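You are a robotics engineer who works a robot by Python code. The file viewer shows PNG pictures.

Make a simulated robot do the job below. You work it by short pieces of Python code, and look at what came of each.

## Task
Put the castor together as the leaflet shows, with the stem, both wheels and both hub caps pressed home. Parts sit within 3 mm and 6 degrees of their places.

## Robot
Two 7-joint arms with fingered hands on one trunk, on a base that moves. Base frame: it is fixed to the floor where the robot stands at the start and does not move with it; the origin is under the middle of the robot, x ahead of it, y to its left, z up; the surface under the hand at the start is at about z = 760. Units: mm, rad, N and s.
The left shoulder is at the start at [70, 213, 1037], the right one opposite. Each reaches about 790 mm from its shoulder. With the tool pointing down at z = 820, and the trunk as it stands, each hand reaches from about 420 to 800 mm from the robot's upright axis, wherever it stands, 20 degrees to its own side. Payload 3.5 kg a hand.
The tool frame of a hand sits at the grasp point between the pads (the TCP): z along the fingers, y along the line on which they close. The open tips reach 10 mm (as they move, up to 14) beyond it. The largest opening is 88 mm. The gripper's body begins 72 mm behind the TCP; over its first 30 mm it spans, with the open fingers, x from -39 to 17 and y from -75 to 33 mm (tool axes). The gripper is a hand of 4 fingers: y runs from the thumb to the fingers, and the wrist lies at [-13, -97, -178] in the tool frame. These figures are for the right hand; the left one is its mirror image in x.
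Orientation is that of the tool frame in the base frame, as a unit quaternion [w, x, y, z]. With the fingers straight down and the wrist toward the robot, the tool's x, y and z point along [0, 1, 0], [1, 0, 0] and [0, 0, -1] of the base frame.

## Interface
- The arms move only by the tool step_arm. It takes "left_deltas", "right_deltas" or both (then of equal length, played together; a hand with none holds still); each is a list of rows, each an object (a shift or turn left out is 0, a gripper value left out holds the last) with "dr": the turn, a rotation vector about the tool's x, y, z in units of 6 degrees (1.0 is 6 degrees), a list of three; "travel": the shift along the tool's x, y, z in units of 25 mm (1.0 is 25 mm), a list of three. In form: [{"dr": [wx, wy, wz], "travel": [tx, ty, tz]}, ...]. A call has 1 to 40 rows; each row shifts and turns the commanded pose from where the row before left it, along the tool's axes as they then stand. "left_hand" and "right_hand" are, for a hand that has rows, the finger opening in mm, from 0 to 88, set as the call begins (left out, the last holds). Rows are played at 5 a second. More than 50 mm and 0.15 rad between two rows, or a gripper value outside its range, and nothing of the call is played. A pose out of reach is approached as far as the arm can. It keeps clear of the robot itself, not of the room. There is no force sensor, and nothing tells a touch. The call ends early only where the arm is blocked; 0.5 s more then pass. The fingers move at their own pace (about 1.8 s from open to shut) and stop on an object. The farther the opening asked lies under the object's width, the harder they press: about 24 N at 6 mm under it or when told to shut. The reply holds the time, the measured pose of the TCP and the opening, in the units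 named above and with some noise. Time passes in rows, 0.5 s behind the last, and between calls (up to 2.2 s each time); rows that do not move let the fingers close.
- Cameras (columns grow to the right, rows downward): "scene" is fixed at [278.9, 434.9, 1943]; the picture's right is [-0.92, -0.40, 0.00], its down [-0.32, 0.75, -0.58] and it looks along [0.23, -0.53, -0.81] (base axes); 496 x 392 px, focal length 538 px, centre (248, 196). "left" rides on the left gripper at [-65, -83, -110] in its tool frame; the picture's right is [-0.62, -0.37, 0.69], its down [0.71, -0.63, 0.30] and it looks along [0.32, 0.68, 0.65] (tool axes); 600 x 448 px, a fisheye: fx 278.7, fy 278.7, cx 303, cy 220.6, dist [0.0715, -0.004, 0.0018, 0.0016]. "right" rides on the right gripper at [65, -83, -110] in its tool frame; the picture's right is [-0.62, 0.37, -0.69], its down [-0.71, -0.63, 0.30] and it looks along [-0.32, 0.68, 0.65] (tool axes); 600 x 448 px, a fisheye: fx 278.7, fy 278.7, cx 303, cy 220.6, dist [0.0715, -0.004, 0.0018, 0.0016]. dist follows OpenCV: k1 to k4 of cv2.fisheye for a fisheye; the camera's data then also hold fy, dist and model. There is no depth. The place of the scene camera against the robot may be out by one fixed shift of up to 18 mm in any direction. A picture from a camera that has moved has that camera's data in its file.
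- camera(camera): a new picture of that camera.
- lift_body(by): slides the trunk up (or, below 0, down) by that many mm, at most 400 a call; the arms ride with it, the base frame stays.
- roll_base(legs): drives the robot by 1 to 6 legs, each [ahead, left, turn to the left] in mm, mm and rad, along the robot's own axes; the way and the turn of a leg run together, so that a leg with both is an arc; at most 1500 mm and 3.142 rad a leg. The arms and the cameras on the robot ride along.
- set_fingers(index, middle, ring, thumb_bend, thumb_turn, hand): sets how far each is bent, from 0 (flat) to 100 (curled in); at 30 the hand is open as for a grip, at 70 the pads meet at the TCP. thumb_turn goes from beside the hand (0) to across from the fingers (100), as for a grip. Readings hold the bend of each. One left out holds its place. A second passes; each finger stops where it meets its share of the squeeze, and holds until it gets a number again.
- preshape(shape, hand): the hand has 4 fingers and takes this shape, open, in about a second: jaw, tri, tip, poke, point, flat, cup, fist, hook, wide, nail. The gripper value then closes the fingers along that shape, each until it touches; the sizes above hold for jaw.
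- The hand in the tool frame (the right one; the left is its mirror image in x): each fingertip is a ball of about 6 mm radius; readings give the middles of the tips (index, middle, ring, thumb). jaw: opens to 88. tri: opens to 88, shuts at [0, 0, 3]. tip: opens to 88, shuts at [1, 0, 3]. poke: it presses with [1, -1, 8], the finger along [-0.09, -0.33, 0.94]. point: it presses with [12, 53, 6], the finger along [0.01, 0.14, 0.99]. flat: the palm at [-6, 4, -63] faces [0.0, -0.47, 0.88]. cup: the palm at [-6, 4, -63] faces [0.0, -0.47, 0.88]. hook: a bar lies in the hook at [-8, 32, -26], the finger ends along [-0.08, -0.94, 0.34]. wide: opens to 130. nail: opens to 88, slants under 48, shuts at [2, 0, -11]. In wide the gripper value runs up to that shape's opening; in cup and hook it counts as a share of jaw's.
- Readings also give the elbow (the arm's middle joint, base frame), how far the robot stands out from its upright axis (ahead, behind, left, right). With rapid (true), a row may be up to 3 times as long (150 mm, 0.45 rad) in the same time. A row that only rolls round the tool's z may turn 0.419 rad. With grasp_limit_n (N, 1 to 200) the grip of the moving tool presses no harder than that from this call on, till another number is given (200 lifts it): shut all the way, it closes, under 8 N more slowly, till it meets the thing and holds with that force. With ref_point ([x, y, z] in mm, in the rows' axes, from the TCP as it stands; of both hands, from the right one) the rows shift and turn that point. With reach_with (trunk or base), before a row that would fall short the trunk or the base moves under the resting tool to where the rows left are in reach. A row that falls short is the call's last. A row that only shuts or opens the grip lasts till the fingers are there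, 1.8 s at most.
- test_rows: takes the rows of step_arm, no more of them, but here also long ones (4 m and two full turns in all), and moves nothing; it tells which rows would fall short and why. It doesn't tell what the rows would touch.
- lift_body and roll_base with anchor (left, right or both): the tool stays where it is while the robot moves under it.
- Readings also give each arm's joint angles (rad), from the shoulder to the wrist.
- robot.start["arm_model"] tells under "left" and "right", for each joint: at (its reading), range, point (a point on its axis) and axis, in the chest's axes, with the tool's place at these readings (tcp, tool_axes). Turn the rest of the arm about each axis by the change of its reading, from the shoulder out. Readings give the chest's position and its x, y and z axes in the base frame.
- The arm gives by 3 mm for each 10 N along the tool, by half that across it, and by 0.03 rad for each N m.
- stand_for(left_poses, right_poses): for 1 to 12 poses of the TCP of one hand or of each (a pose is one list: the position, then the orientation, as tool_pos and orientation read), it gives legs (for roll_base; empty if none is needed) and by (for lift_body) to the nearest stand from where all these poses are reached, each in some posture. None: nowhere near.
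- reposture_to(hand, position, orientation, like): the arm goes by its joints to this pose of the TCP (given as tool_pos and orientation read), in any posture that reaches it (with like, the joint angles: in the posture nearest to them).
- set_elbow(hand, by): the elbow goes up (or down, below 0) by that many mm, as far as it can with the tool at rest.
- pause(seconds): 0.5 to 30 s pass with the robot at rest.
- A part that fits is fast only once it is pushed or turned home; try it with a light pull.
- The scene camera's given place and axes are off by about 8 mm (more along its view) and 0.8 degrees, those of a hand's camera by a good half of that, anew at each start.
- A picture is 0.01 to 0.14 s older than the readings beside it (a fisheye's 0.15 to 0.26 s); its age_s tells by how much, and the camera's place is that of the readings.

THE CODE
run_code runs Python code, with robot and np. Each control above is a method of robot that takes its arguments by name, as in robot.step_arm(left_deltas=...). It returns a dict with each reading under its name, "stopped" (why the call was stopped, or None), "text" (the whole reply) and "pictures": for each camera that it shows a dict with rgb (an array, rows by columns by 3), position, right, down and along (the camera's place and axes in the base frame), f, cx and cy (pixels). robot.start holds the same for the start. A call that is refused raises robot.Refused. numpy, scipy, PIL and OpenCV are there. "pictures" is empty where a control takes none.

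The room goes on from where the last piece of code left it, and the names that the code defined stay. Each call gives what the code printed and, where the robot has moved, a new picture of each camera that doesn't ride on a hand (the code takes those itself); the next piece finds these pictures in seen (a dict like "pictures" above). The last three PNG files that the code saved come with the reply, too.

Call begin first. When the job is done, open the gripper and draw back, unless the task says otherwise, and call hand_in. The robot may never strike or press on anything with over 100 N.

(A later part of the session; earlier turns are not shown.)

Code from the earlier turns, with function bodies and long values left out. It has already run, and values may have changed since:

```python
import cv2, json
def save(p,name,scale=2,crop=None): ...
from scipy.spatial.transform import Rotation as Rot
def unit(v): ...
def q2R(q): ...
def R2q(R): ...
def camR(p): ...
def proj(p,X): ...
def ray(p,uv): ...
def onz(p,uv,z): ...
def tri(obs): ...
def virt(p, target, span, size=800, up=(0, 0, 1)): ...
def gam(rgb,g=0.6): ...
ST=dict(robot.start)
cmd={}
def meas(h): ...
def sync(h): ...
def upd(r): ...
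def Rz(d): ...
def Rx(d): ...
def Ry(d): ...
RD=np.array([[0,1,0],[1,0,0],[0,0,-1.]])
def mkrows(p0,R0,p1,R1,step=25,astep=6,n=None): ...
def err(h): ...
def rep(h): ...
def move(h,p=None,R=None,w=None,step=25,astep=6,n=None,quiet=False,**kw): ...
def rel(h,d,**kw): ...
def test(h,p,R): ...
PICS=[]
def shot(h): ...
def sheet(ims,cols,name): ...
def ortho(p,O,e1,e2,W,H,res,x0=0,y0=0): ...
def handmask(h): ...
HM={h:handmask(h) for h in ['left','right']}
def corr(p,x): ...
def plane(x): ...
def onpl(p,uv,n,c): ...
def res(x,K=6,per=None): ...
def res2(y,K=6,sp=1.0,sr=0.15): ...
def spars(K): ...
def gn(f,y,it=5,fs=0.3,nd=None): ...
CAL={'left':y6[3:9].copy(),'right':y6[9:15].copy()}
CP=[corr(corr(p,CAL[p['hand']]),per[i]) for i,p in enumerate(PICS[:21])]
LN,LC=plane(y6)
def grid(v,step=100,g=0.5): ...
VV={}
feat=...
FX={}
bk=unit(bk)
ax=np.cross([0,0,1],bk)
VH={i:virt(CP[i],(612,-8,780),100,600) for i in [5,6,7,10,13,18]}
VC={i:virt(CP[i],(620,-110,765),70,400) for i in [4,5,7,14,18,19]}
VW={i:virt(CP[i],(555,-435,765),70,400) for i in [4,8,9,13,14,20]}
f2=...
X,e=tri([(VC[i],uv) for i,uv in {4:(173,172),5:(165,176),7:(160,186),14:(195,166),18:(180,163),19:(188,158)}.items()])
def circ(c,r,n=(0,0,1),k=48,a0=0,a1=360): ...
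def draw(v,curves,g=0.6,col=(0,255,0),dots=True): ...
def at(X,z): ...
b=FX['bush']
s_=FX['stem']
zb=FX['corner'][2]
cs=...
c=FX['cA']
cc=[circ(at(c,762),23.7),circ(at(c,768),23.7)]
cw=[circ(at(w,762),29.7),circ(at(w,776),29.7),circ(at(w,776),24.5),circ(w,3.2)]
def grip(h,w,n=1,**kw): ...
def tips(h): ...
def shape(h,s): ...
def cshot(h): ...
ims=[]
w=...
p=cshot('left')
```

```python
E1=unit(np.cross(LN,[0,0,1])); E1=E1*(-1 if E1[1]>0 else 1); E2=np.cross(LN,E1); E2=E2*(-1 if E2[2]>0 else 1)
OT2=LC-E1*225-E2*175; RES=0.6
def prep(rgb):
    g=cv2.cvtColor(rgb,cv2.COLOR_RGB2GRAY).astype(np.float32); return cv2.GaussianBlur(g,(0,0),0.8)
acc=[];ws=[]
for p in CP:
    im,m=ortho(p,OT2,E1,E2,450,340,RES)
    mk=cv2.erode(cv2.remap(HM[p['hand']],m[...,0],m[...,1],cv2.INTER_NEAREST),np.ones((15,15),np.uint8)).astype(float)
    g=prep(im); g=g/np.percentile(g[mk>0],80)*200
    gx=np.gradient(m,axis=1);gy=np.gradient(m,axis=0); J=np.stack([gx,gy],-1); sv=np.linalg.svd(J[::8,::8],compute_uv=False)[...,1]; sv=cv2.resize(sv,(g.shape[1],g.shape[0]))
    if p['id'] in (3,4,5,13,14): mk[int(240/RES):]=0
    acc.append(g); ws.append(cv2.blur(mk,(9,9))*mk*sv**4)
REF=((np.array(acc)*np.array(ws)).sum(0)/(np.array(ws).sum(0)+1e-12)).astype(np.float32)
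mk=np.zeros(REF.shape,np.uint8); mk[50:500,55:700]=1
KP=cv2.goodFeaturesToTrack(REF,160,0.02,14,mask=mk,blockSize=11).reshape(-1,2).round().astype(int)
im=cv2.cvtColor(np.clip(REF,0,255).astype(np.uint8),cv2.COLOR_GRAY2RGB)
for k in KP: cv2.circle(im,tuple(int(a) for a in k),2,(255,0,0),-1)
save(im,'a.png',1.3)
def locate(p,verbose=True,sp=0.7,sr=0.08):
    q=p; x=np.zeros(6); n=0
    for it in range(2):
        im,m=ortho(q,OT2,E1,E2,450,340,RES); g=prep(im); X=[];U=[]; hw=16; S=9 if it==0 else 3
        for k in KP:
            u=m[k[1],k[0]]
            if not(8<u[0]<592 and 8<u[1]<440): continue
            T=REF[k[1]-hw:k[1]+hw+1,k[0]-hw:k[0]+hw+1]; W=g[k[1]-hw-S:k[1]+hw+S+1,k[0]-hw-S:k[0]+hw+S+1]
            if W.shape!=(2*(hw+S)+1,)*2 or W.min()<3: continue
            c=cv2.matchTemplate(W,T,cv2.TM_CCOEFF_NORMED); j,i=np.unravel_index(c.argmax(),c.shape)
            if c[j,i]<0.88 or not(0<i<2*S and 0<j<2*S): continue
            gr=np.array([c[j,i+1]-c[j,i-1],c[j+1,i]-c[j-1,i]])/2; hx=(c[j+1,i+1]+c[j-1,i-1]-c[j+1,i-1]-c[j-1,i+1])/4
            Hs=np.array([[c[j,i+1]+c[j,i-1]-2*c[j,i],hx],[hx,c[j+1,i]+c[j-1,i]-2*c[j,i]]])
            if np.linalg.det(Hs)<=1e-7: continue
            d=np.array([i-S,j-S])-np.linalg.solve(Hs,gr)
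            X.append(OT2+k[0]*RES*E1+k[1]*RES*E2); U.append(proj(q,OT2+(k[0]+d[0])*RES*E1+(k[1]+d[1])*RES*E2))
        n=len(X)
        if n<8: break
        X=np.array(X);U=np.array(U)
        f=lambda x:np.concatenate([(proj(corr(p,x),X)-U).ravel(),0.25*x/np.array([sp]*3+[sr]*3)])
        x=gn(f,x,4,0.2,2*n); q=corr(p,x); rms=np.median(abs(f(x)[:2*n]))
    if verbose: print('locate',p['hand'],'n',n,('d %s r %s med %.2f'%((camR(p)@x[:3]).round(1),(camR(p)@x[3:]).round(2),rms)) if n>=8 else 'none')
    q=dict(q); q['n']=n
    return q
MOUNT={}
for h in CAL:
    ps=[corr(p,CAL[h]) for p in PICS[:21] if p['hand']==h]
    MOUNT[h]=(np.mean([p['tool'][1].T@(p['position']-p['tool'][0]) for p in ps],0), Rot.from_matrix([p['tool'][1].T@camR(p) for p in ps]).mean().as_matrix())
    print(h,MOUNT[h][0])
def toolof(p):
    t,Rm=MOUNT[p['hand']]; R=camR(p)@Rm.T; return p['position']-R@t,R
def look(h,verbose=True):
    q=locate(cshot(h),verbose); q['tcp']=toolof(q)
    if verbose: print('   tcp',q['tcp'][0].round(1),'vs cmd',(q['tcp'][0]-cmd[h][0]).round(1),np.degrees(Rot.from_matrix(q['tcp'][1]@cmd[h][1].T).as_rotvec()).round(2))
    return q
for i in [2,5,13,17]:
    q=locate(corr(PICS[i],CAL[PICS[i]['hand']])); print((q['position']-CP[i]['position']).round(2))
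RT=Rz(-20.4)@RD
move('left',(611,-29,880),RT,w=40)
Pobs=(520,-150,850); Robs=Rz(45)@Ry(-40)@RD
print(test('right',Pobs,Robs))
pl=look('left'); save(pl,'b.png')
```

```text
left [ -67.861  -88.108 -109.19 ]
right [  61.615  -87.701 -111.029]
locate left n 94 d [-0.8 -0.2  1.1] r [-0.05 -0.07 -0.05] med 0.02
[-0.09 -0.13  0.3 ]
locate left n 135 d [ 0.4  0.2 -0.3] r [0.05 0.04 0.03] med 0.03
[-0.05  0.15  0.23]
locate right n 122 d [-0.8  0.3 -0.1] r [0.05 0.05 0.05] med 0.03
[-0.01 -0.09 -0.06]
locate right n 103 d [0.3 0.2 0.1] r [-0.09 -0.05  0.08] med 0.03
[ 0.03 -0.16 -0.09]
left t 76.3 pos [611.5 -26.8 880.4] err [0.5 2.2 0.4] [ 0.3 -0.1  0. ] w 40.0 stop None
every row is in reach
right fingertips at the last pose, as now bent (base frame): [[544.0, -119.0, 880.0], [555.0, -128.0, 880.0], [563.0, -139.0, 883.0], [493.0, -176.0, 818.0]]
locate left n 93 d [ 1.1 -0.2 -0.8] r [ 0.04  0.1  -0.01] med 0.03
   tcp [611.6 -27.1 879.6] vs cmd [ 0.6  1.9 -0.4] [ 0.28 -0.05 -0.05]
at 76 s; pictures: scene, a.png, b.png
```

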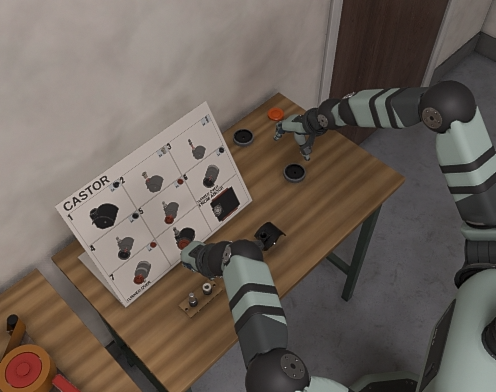

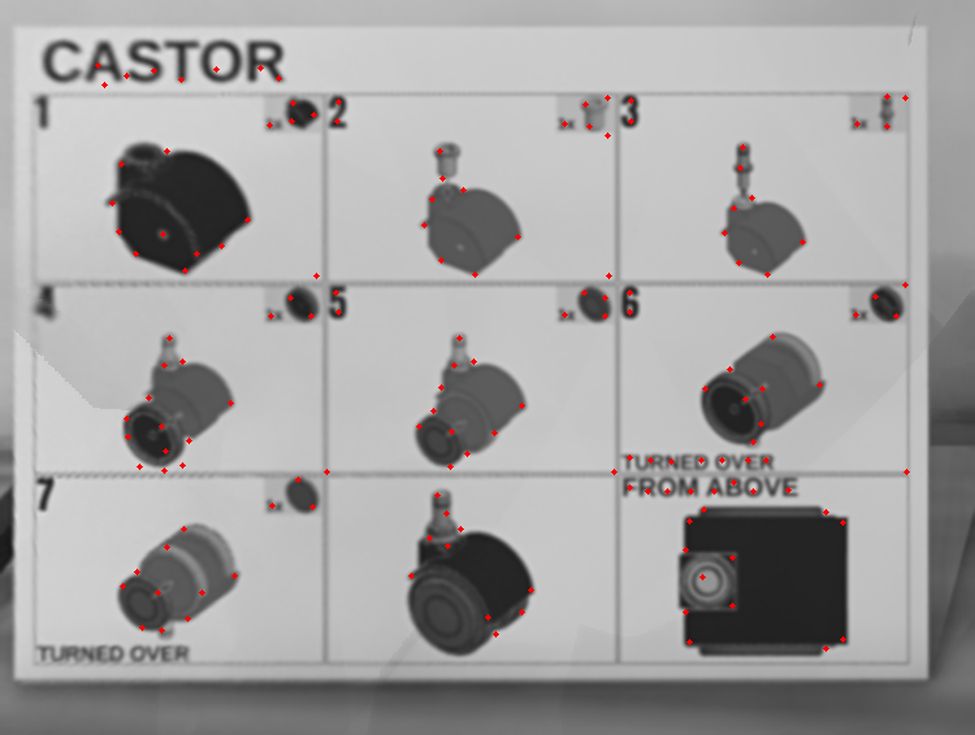

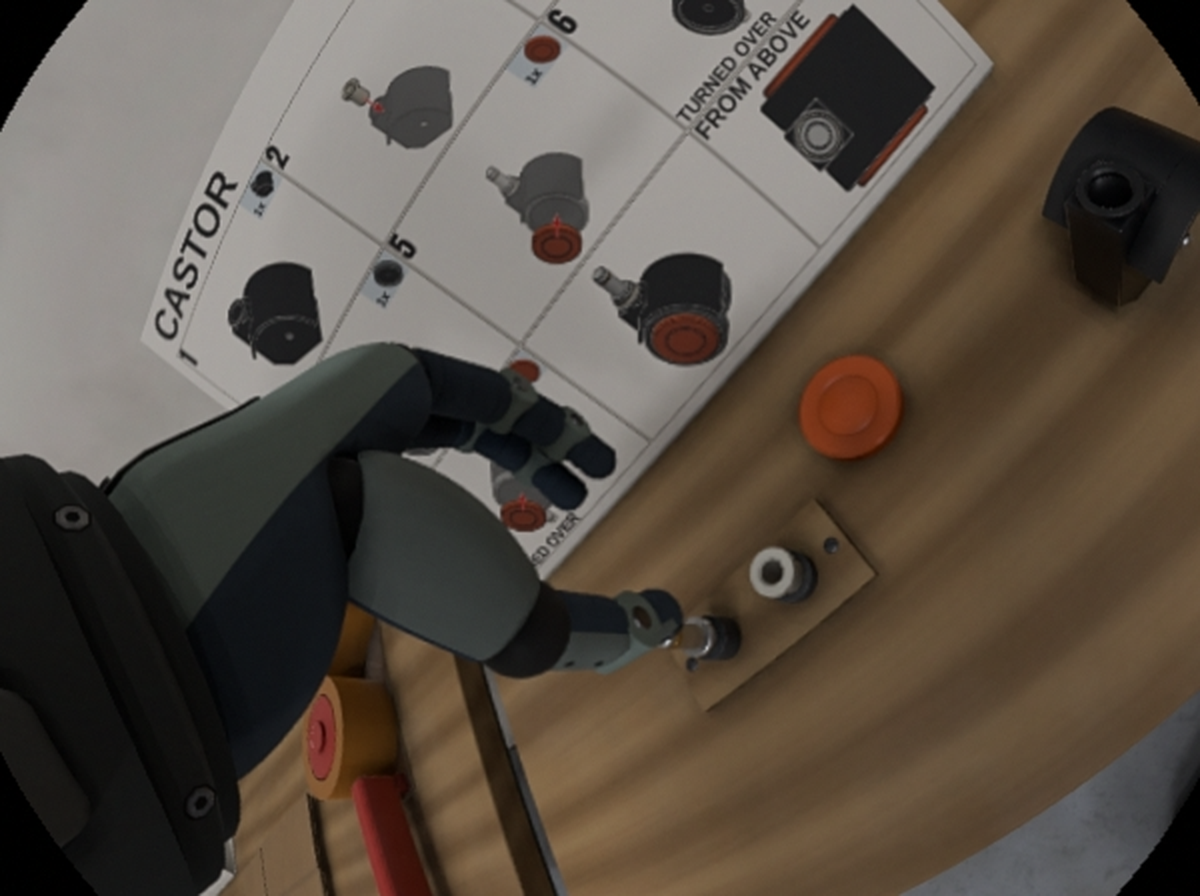

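```python
OFF={'left':np.array([0.6,1.9,-0.4]),'right':np.zeros(3)}
def go(h,P,R=None,**kw): return move(h,np.array(P,float)-OFF[h],R,**kw)
def servo(h,P,R=None,tol=0.4,it=3,**kw):
    P=np.array(P,float)
    for i in range(it):
        go(h,P,R,quiet=True,**kw); upd(robot.pause(seconds=0.5)); q=look(h,False)
        e=q['tcp'][0]-P; print(' servo',h,'n',q['n'],'e',e.round(1),'rot',np.degrees(Rot.from_matrix(q['tcp'][1]@cmd[h][1].T).as_rotvec()).round(1))
        if np.abs(e).max()<tol: break
        OFF[h]=OFF[h]+e*(1 if i==0 else 0.8)
    return q
def tipc(q,r=6):
    tp,tR=q['tcp']; return [tp+tR@np.array(t) for t in ST[q['hand']+'_fingertips']]
def balls(v,cs,r=6): return [circ(c,r,c-v['position'],24) for c in cs]
move('right',(470,-320,890),Rz(10)@Ry(-30)@RD)
move('right',(470,-300,835),Rz(15)@Ry(-45)@RD)
b=FX['bush']
pl=servo('left',at(b,812)-RT@[0,0.8,0],RT)
pr=look('right')
vl=virt(pl,at(b,795),80,600); vr=virt(pr,at(b,795),100,600)
cs=[circ(b,10),circ(b-[0,0,4],10)]
sheet([draw(v,cs+balls(v,tipc(pl))) for v in (vl,vr)],2,'a.png'); save(pr,'b.png',1.5)
```

```text
right t 78.9 pos [ 468.5 -320.3  890.8] err [-1.5 -0.3  0.8] [-0.2  0.1 -0.3] w 87.9 stop None
right t 80.1 pos [ 472.4 -300.   836.9] err [2.4 0.  1.9] [ 0.  -0.2 -0.3] w 87.9 stop None
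 servo left n 72 e [-1.8 -0.5  0.1] rot [ 0.2 -0.1 -0.1]
 servo left n 70 e [-0.2  0.   0.6] rot [ 0.2 -0.1 -0. ]
 servo left n 70 e [ 0.4 -0.3 -0.4] rot [ 0.2 -0.1  0. ]
locate right n 130 d [-0.2 -0.   0.7] r [0.12 0.07 0.03] med 0.05
   tcp [ 471.6 -299.5  836.1] vs cmd [1.6 0.5 1.1] [ 0.17 -0.07 -0.15]
at 84 s; pictures: scene, a.png, b.png
```

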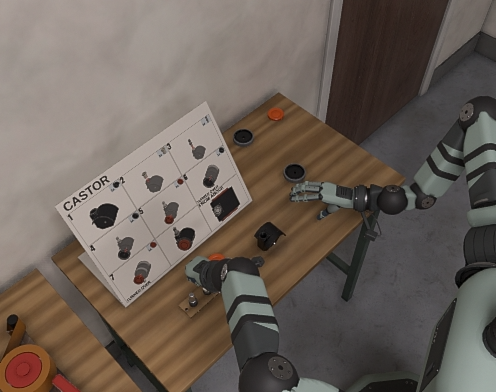

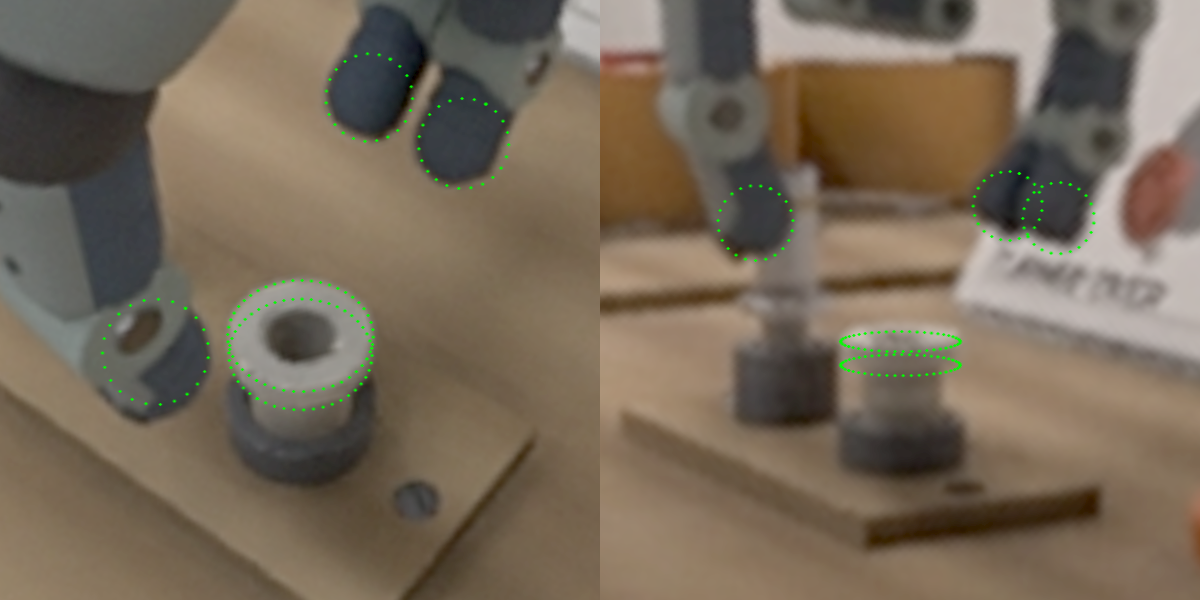

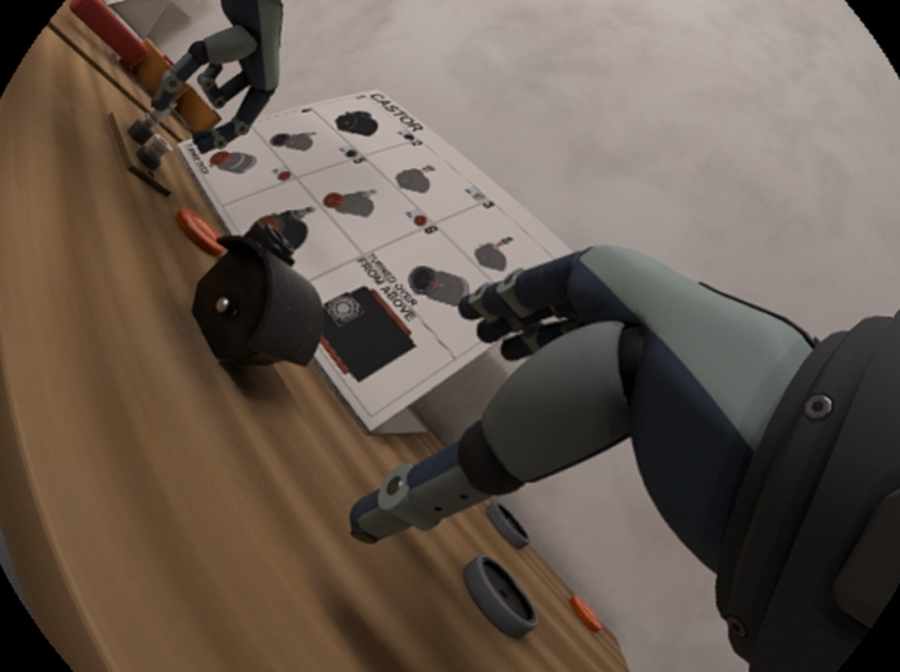

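```python
grip('left',32,3)
pl=servo('left',at(b,788.5)-RT@[0,0.8,0],RT,step=10)
grip('left',0,4,grasp_limit_n=7); upd(robot.pause(seconds=0.5)); tips('left')
pl=look('left'); pr=look('right')
vl=virt(pl,at(b,790),70,600); vr=virt(pr,at(b,790),80,600)
ims=[draw(v,cs) for v in (vl,vr)]
rel('left',(0,0,20),step=5); tips('left')
pl=look('left'); pr=look('right')
vl=virt(pl,at(b,800),70,600); vr=virt(pr,at(b,800),80,600)
sheet(ims+[grid(v,g=0.7) for v in (vl,vr)],2,'a.png')
```

```text
servo left n 66 e [ 1.1 -0.6  0.1] rot [ 0.2 -0.1 -0. ]
 servo left n 66 e [0.3 0.1 0.6] rot [ 0.2 -0.1  0.1]
 servo left n 66 e [-0.5  0.8 -0.3] rot [ 0.2 -0.   0. ]
left tri w 8.4 bend [67.0, 68.0, 100.0, 62.0, 100.0] tips [[-7.2, 9.0, 4.0], [6.7, 7.0, 4.0], [20.9, -4.8, -53.3], [-0.4, -16.1, 2.9]]
locate left n 66 d [ 1.4 -0.3  0.3] r [-0.01 -0.07 -0.03] med 0.03
   tcp [610.  -28.2 788.5] vs cmd [-0.3  1.4  0.8] [ 0.24 -0.07  0.02]
locate right n 131 d [-0.2 -0.   0.7] r [0.12 0.06 0.02] med 0.06
   tcp [ 471.5 -299.7  835.9] vs cmd [1.5 0.3 0.9] [ 0.17 -0.07 -0.16]
left t 91.8 pos [611.1 -28.3 809.4] err [0.7 1.3 1.7] [ 0.3 -0.1  0. ] w 8.5 stop None
left tri w 8.5 bend [67.0, 68.0, 100.0, 62.0, 100.0] tips [[-7.0, 7.9, 3.9], [6.7, 7.0, 4.0], [20.8, -4.5, -54.4], [-0.4, -16.1, 2.9]]
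locate left n 66 d [ 0.7 -0.4 -1.6] r [ 0.03  0.01 -0.02] med 0.04
   tcp [610.6 -27.9 805.9] vs cmd [ 0.2  1.7 -1.8] [ 0.22 -0.05  0.02]
locate right n 131 d [-0.1  0.1  0.6] r [0.11 0.07 0.02] med 0.06
   tcp [ 471.5 -299.7  836. ] vs cmd [1.5 0.3 1. ] [ 0.17 -0.07 -0.16]
at 92 s; pictures: scene, a.png
```

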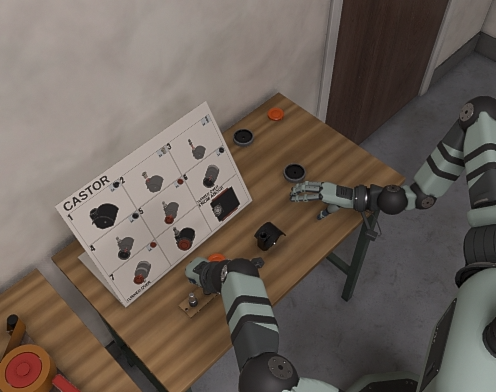

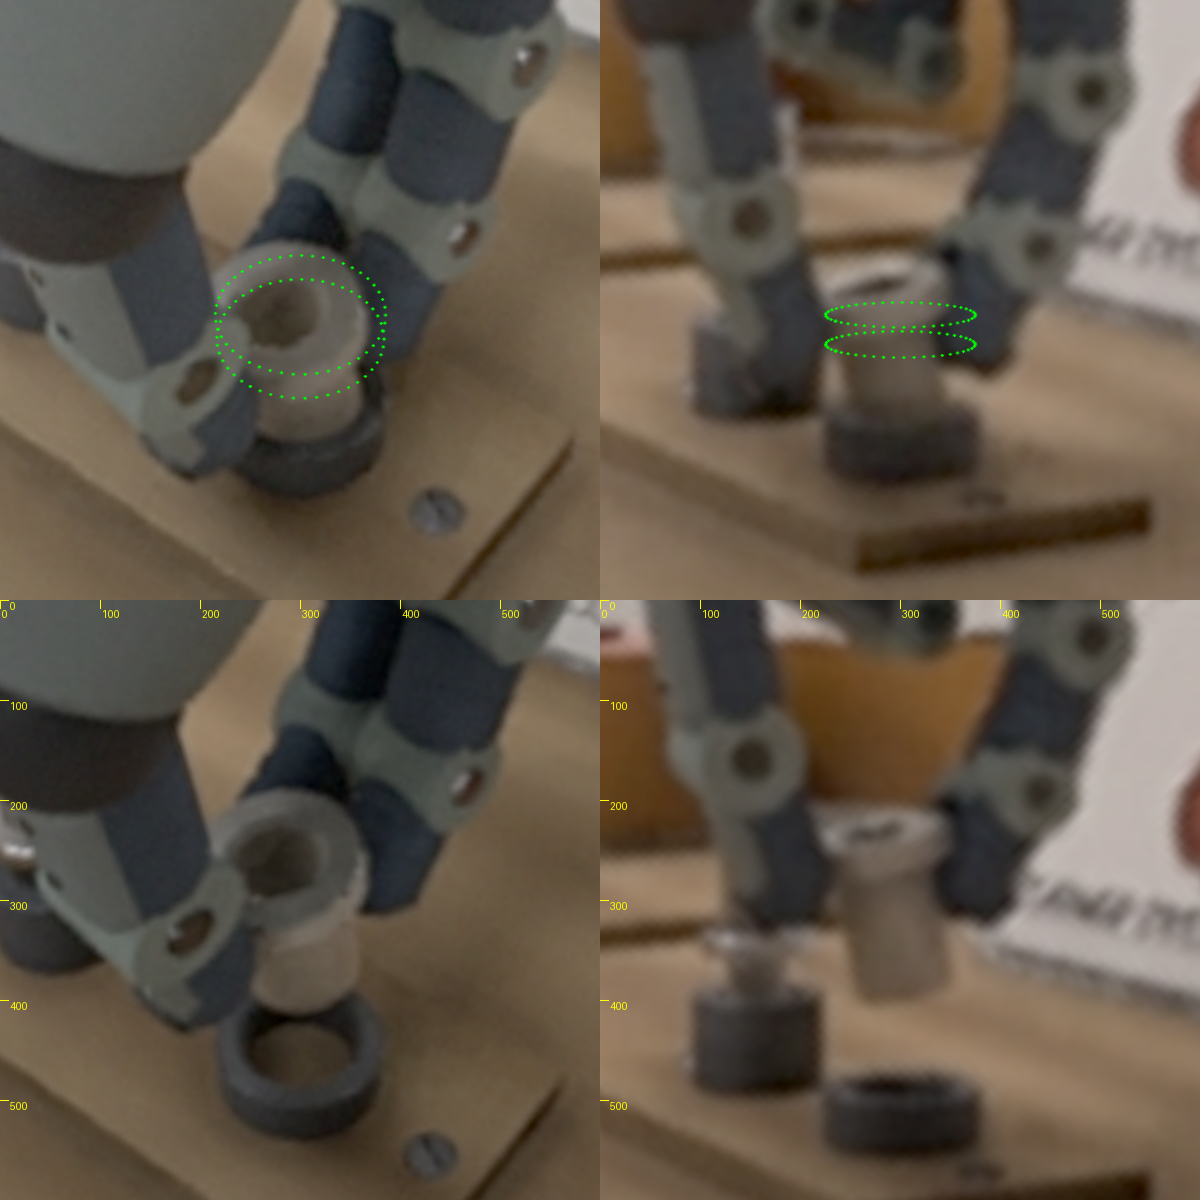

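```python
rel('left',(0,0,55),step=12)
sk=FX['sock']
go('left',at(sk,862),RT,step=15); upd(robot.pause(seconds=0.5)); tips('left')
pl=look('left'); pr=look('right')
vl=virt(pl,at(sk,850),70,700); vr=virt(pr,at(sk,845),70,700)
sheet([grid(v,g=0.6) for v in (vl,vr)],2,'a.png'); save(pr,'b.png',1.5)
```

```text
left t 93.3 pos [611.8 -27.7 862.6] err [ 1.4  1.9 -0.1] [ 0.3 -0.1  0. ] w 5.1 stop None
left t 96.8 pos [ 538.4 -189.8  862.3] err [-0.2  3.1  0.9] [ 0.3 -0.1  0. ] w 6.0 stop None
left tri w 6.0 bend [68.0, 71.0, 99.0, 63.0, 100.0] tips [[-8.3, 7.3, 3.6], [6.7, 3.0, 2.9], [20.8, -5.7, -52.2], [0.1, -14.0, 2.4]]
locate left n 80 d [-0.  -0.2  0.9] r [-0.03  0.08 -0.01] med 0.03
   tcp [ 538.8 -190.9  862.2] vs cmd [0.1 2.  0.8] [ 0.23 -0.1   0.01]
locate right n 92 d [-0.2 -0.2  0.5] r [0.11 0.06 0.04] med 0.05
   tcp [ 471.4 -299.9  835.8] vs cmd [1.4 0.1 0.8] [ 0.16 -0.07 -0.15]
at 97 s; pictures: scene, a.png, b.png
```

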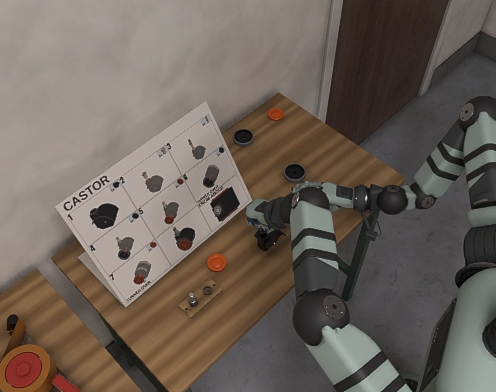

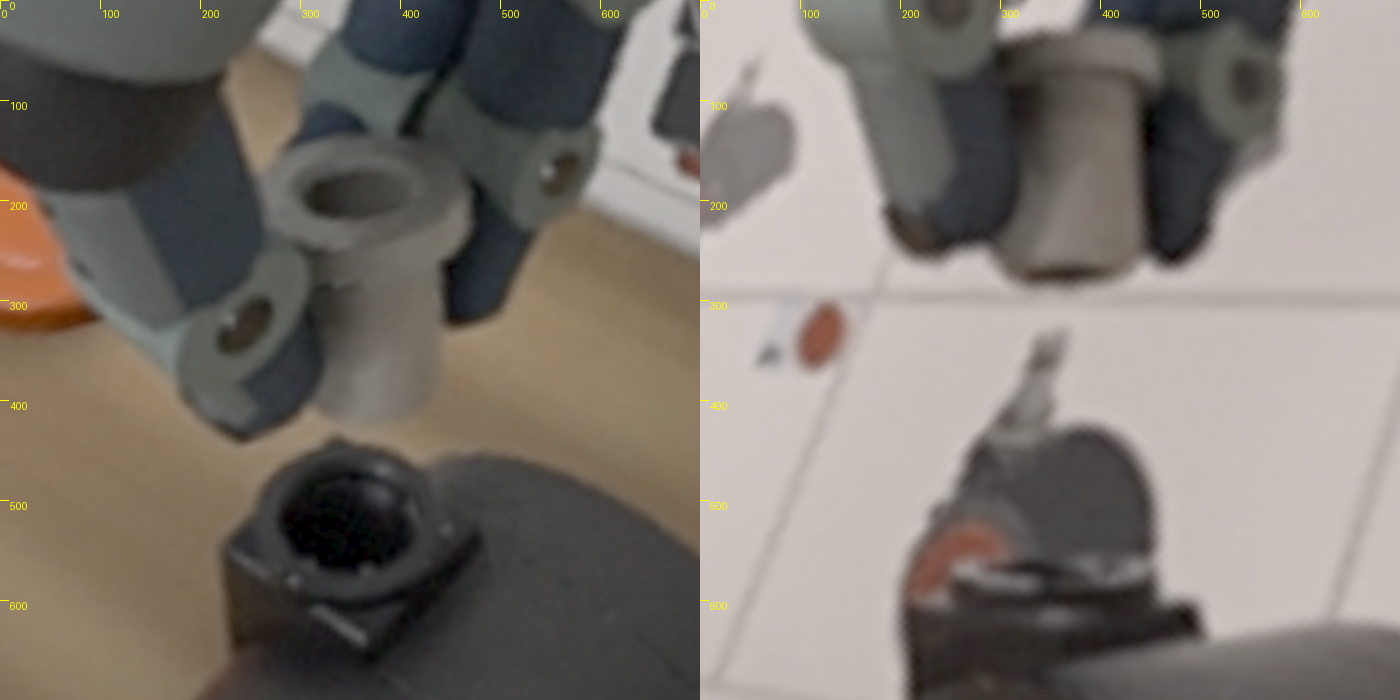

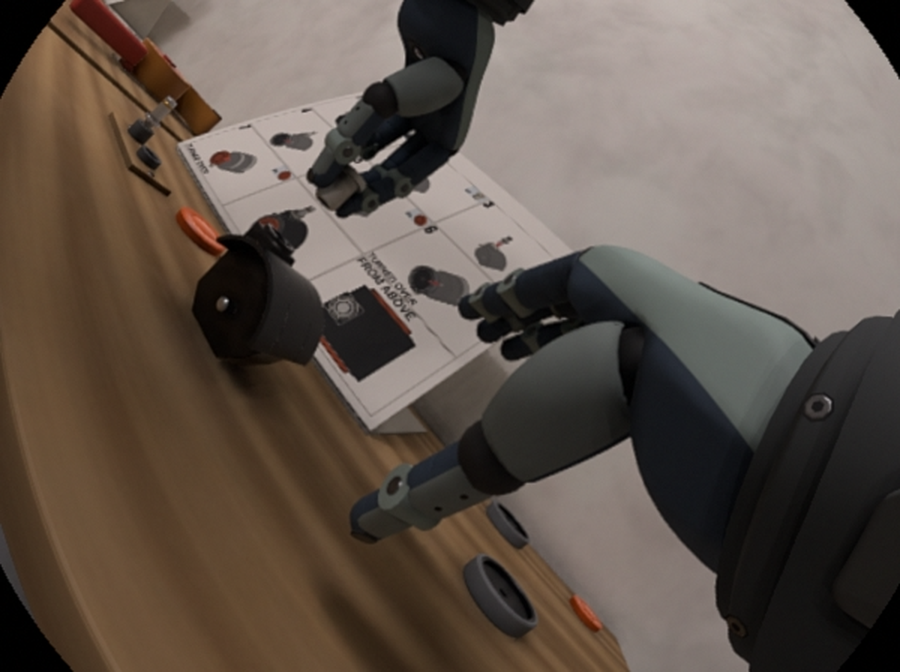

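```python
T,e=tri([(vl,(360,194)),(vr,(378,45))]); B,e2_=tri([(vl,(368,385)),(vr,(367,271))]); print(T,e,B,e2_,np.linalg.norm(T-B),unit(T-B))
a=unit(T-B)
cs=[circ(T,10,a),circ(T,4.7,a),circ(T-4*a,10,a),circ(B,7,a),circ(sk,7.2),circ(sk,10.5)]
sheet([draw(v,cs) for v in (vl,vr)],2,'a.png')
upd(robot.pause(seconds=1)); tips('left')
pl=look('left'); pr=look('right')
vl=virt(pl,at(sk,850),70,700); vr=virt(pr,at(sk,845),70,700)
sheet([draw(v,cs) for v in (vl,vr)],2,'b.png')
```

```text
[ 534.824 -194.488  874.885] [1.09, 1.09] [ 532.068 -195.326  852.86 ] [0.21, 0.21] 22.212861726330633 [0.124 0.038 0.992]
left tri w 6.0 bend [68.0, 71.0, 99.0, 63.0, 100.0] tips [[-8.3, 7.3, 3.6], [6.7, 3.0, 2.9], [20.8, -5.7, -52.2], [0.1, -14.0, 2.4]]
locate left n 82 d [ 0.  -0.1  0.9] r [-0.04  0.09 -0.02] med 0.03
   tcp [ 538.8 -190.8  862.1] vs cmd [0.2 2.1 0.7] [ 0.22 -0.09  0.01]
locate right n 92 d [-0.1 -0.1  0.6] r [0.11 0.06 0.03] med 0.05
   tcp [ 471.5 -299.9  836. ] vs cmd [1.5 0.1 1. ] [ 0.16 -0.08 -0.15]
at 98 s; pictures: scene, a.png, b.png
```

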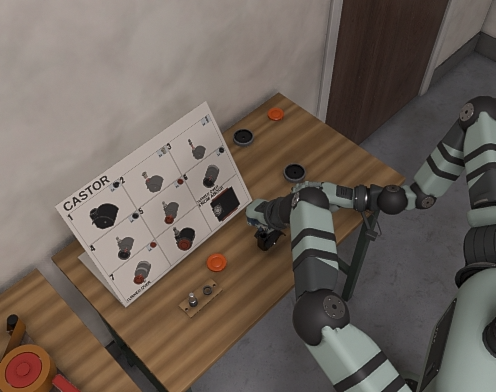

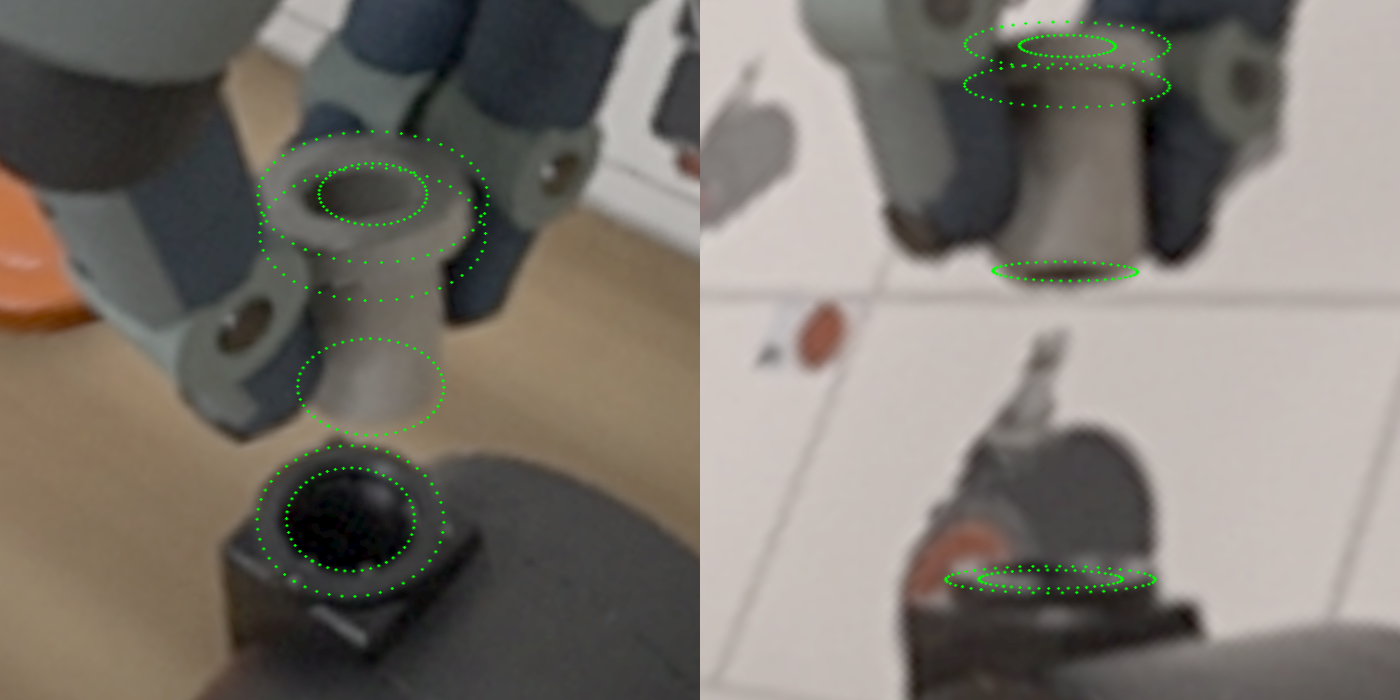

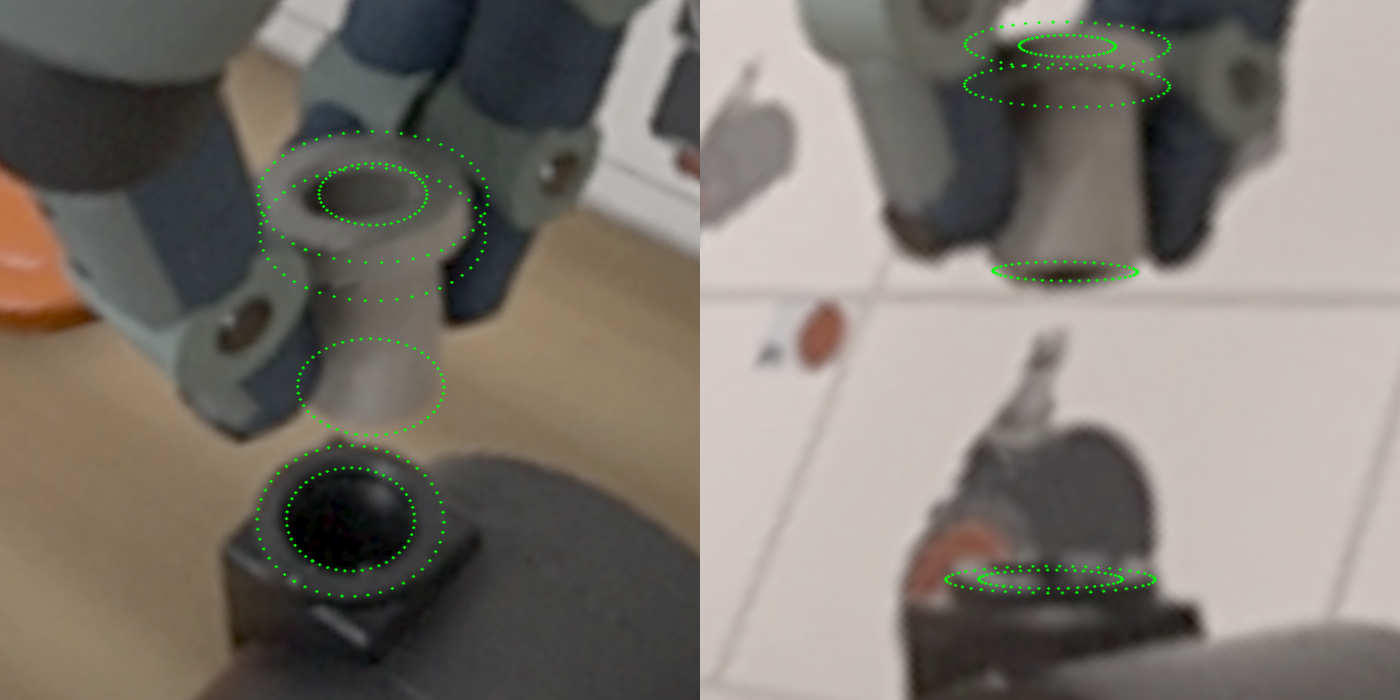

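```python
P=(545,-335,845); Rr=Rz(60)@Ry(-40)@RD
t=test('right',P,Rr); print(t)
if t.startswith('every'):
    move('right',P,Rr); upd(robot.pause(seconds=0.5))
    pl=look('left'); pr=look('right'); tips('left')
    vl=virt(pl,at(sk,850),70,700); vr2=virt(pr,at(sk,845),70,700)
    sheet([draw(v,cs) for v in (vl,vr2)],2,'a.png'); save(pr,'b.png',1.5)
```

```text
every row is in reach
right fingertips at the last pose, as now bent (base frame): [[560.0, -299.0, 876.0], [573.0, -305.0, 876.0], [584.0, -313.0, 878.0], [526.0, -368.0, 813.0]]
right t 101.1 pos [ 546.3 -335.   847.3] err [1.3 0.  2.3] [-0.  -0.1 -0.3] w 87.9 stop None
locate left n 81 d [ 0.  -0.1  0.8] r [-0.04  0.09 -0.02] med 0.03
   tcp [ 538.9 -190.9  862.1] vs cmd [0.3 2.  0.7] [ 0.23 -0.08  0.01]
locate right n 60 d [0.1 0.6 1.5] r [-0.03 -0.01 -0.04] med 0.09
   tcp [ 546.  -334.2  846.7] vs cmd [1.  0.8 1.7] [-0.11  0.01 -0.25]
left tri w 6.0 bend [68.0, 71.0, 99.0, 63.0, 100.0] tips [[-8.3, 7.3, 3.6], [6.7, 3.0, 2.9], [20.8, -5.7, -52.2], [0.1, -14.0, 2.4]]
at 102 s; pictures: scene, a.png, b.png
```

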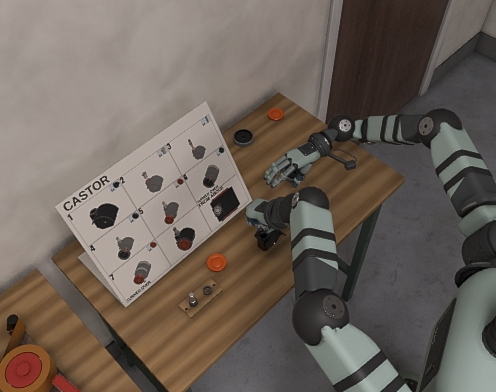

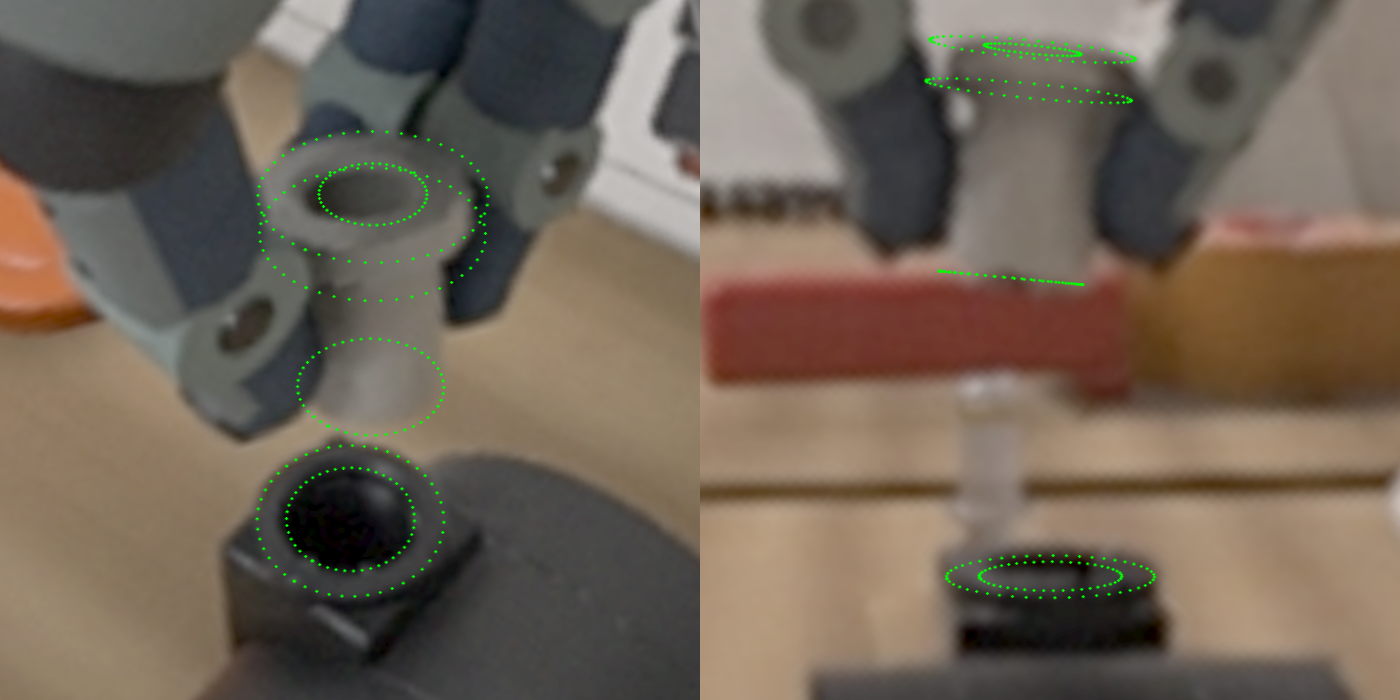

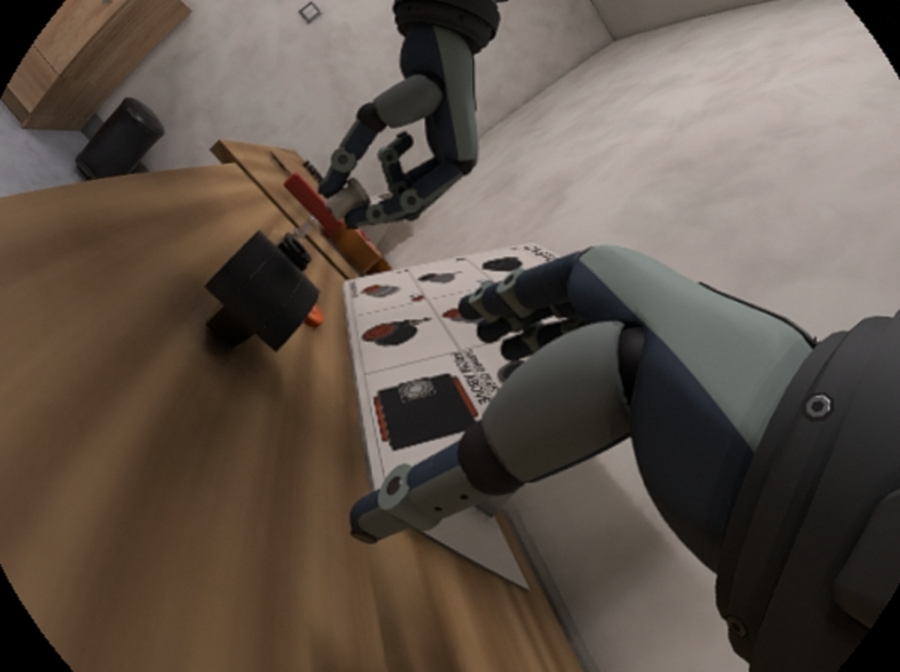

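```python
T,e=tri([(vl,(360,194)),(vr,(378,45)),(vr2,(346,52))]); B,e2_=tri([(vl,(367,378)),(vr,(367,271)),(vr2,(321,281))]); print(T,e,B,e2_,np.linalg.norm(T-B),unit(T-B))
tp,tR=pl['tcp']; Tt=tR.T@(T-tp); Bt=tR.T@(B-tp); print(Tt,Bt)
def align(a,b):
    a=unit(a);b=unit(b); c=np.cross(a,b); s=np.linalg.norm(c)
    return np.eye(3) if s<1e-9 else Rot.from_rotvec(c/s*np.arctan2(s,a@b)).as_matrix()
Rn=align(T-B,[0,0,1])@cmd['left'][1]
Ra=align(T-B,[0,0,1])@tR
pl=servo('left',at(sk,827)-Ra@Bt,Rn,step=8); pr=look('right'); tips('left')
def held(q,Tt,Bt):
    tp,tR=q['tcp']; return tp+tR@Tt,tp+tR@Bt
T,B=held(pl,Tt,Bt); a=unit(T-B); print(T,B)
cs=[circ(T,10,a),circ(T,4.7,a),circ(T-4*a,10,a),circ(B,7,a),circ(sk,7.2),circ(sk,10.5)]
vl=virt(pl,at(sk,832),55,600); vr2=virt(pr,at(sk,832),55,600)
sheet([draw(v,cs) for v in (vl,vr2)]+[grid(v) for v in (vl,vr2)],2,'a.png')
```

```text
[ 535.833 -194.332  874.624] [1.35, 0.98, 0.51] [ 533.244 -194.925  852.615] [0.29, 0.32, 0.22] 22.168727566953827 [0.117 0.027 0.993]
[ -4.225  -1.693 -12.585] [-5.776 -3.912  9.418]
 servo left n 81 e [-0.6  0.2  0.8] rot [-0.2  0.3 -0. ]
 servo left n 81 e [-0.6 -0.6 -0.1] rot [-0.2  0.3 -0. ]
 servo left n 82 e [ 0.1  0.4 -1.1] rot [-0.2  0.3 -0. ]
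locate right n 56 d [0.2 0.6 1. ] r [-0.03 -0.03 -0.02] med 0.08
   tcp [ 545.9 -334.3  846.3] vs cmd [0.9 0.7 1.3] [-0.11 -0.03 -0.24]
left tri w 6.0 bend [68.0, 71.0, 99.0, 63.0, 100.0] tips [[-8.3, 7.3, 3.6], [6.7, 3.0, 2.9], [20.8, -5.7, -52.2], [0.1, -14.0, 2.4]]
[ 538.436 -190.832  848.166] [ 538.305 -190.996  825.998]
at 105 s; pictures: scene, a.png
```

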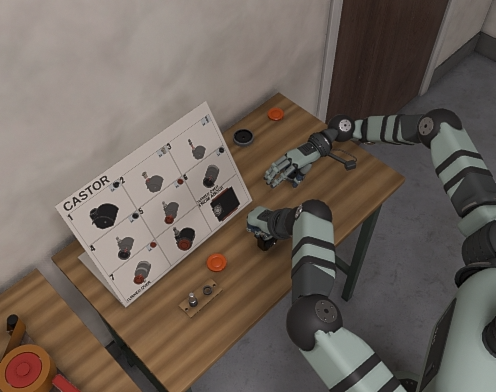

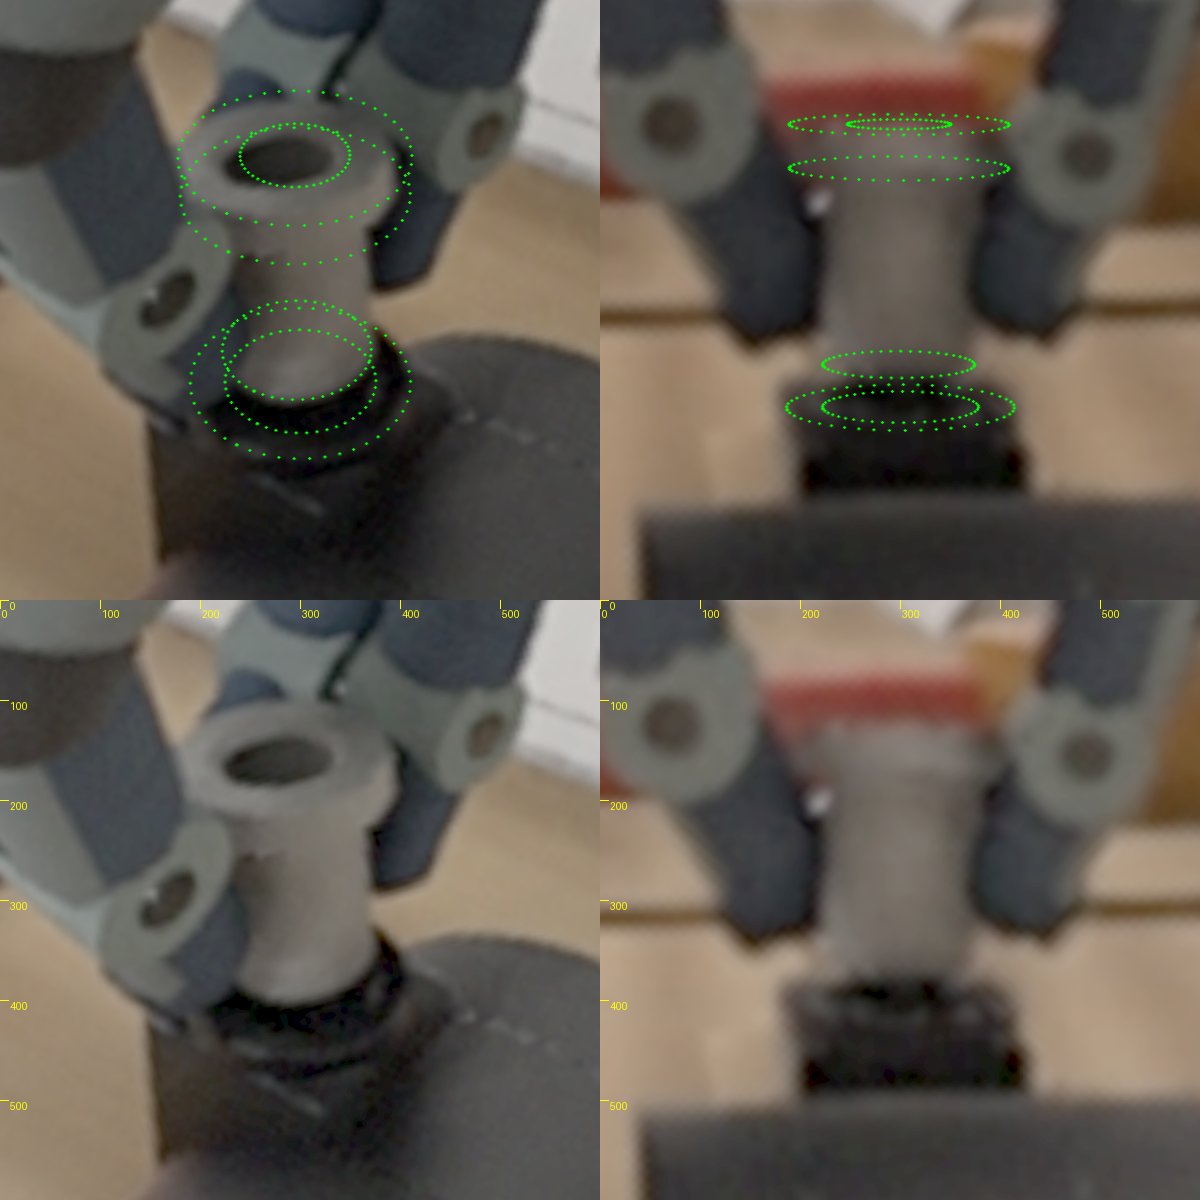

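```python
T,e=tri([(vl,(280,160)),(vr2,(297,127))]); B,e2_=tri([(vl,(297,356)),(vr2,(296,370))]); print(T,e,B,e2_,np.linalg.norm(T-B),unit(T-B))
tp,tR=pl['tcp']; Tt=tR.T@(T-tp); Bt=tR.T@(B-tp); print(Tt,Bt)
A=align(T-B,[0,0,1]); Rn=A@cmd['left'][1]; Ra=A@tR
pl=servo('left',at(sk,825.5)-Ra@Bt,Rn,step=8,astep=3); pr=look('right'); tips('left')
T,B=held(pl,Tt,Bt); a=unit(T-B); print(T,B)
cs=[circ(T,10,a),circ(T,4.7,a),circ(T-4*a,10,a),circ(B,7,a),circ(sk,7.2),circ(sk,10.5)]
vl=virt(pl,at(sk,832),55,600); vr2=virt(pr,at(sk,832),55,600)
sheet([draw(v,cs) for v in (vl,vr2)]+[grid(v) for v in (vl,vr2)],2,'a.png')
```

```text
[ 538.663 -189.597  847.504] [0.3, 0.3] [ 537.938 -191.192  825.43 ] [0.06, 0.06] 22.143978248390546 [0.033 0.072 0.997]
[ -3.031  -1.978 -11.873] [-6.122 -4.24   9.937]
 servo left n 74 e [ 0.6 -1.  -0.2] rot [ 0.1  0.2 -0.1]
 servo left n 76 e [-0.1  0.5  0.2] rot [ 0.1  0.2 -0.1]
 servo left n 76 e [-0.1  0.4  0.1] rot [ 0.1  0.2 -0.1]
locate right n 56 d [0.1 0.6 1. ] r [-0.03 -0.03 -0.02] med 0.08
   tcp [ 545.9 -334.3  846.3] vs cmd [0.9 0.7 1.3] [-0.11 -0.02 -0.24]
left tri w 6.0 bend [68.0, 71.0, 99.0, 63.0, 100.0] tips [[-8.3, 7.3, 3.6], [6.7, 3.0, 2.9], [20.8, -5.7, -52.2], [0.1, -14.0, 2.4]]
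[ 538.173 -190.978  847.768] [ 538.194 -190.855  825.624]
at 109 s; pictures: scene, a.png
```

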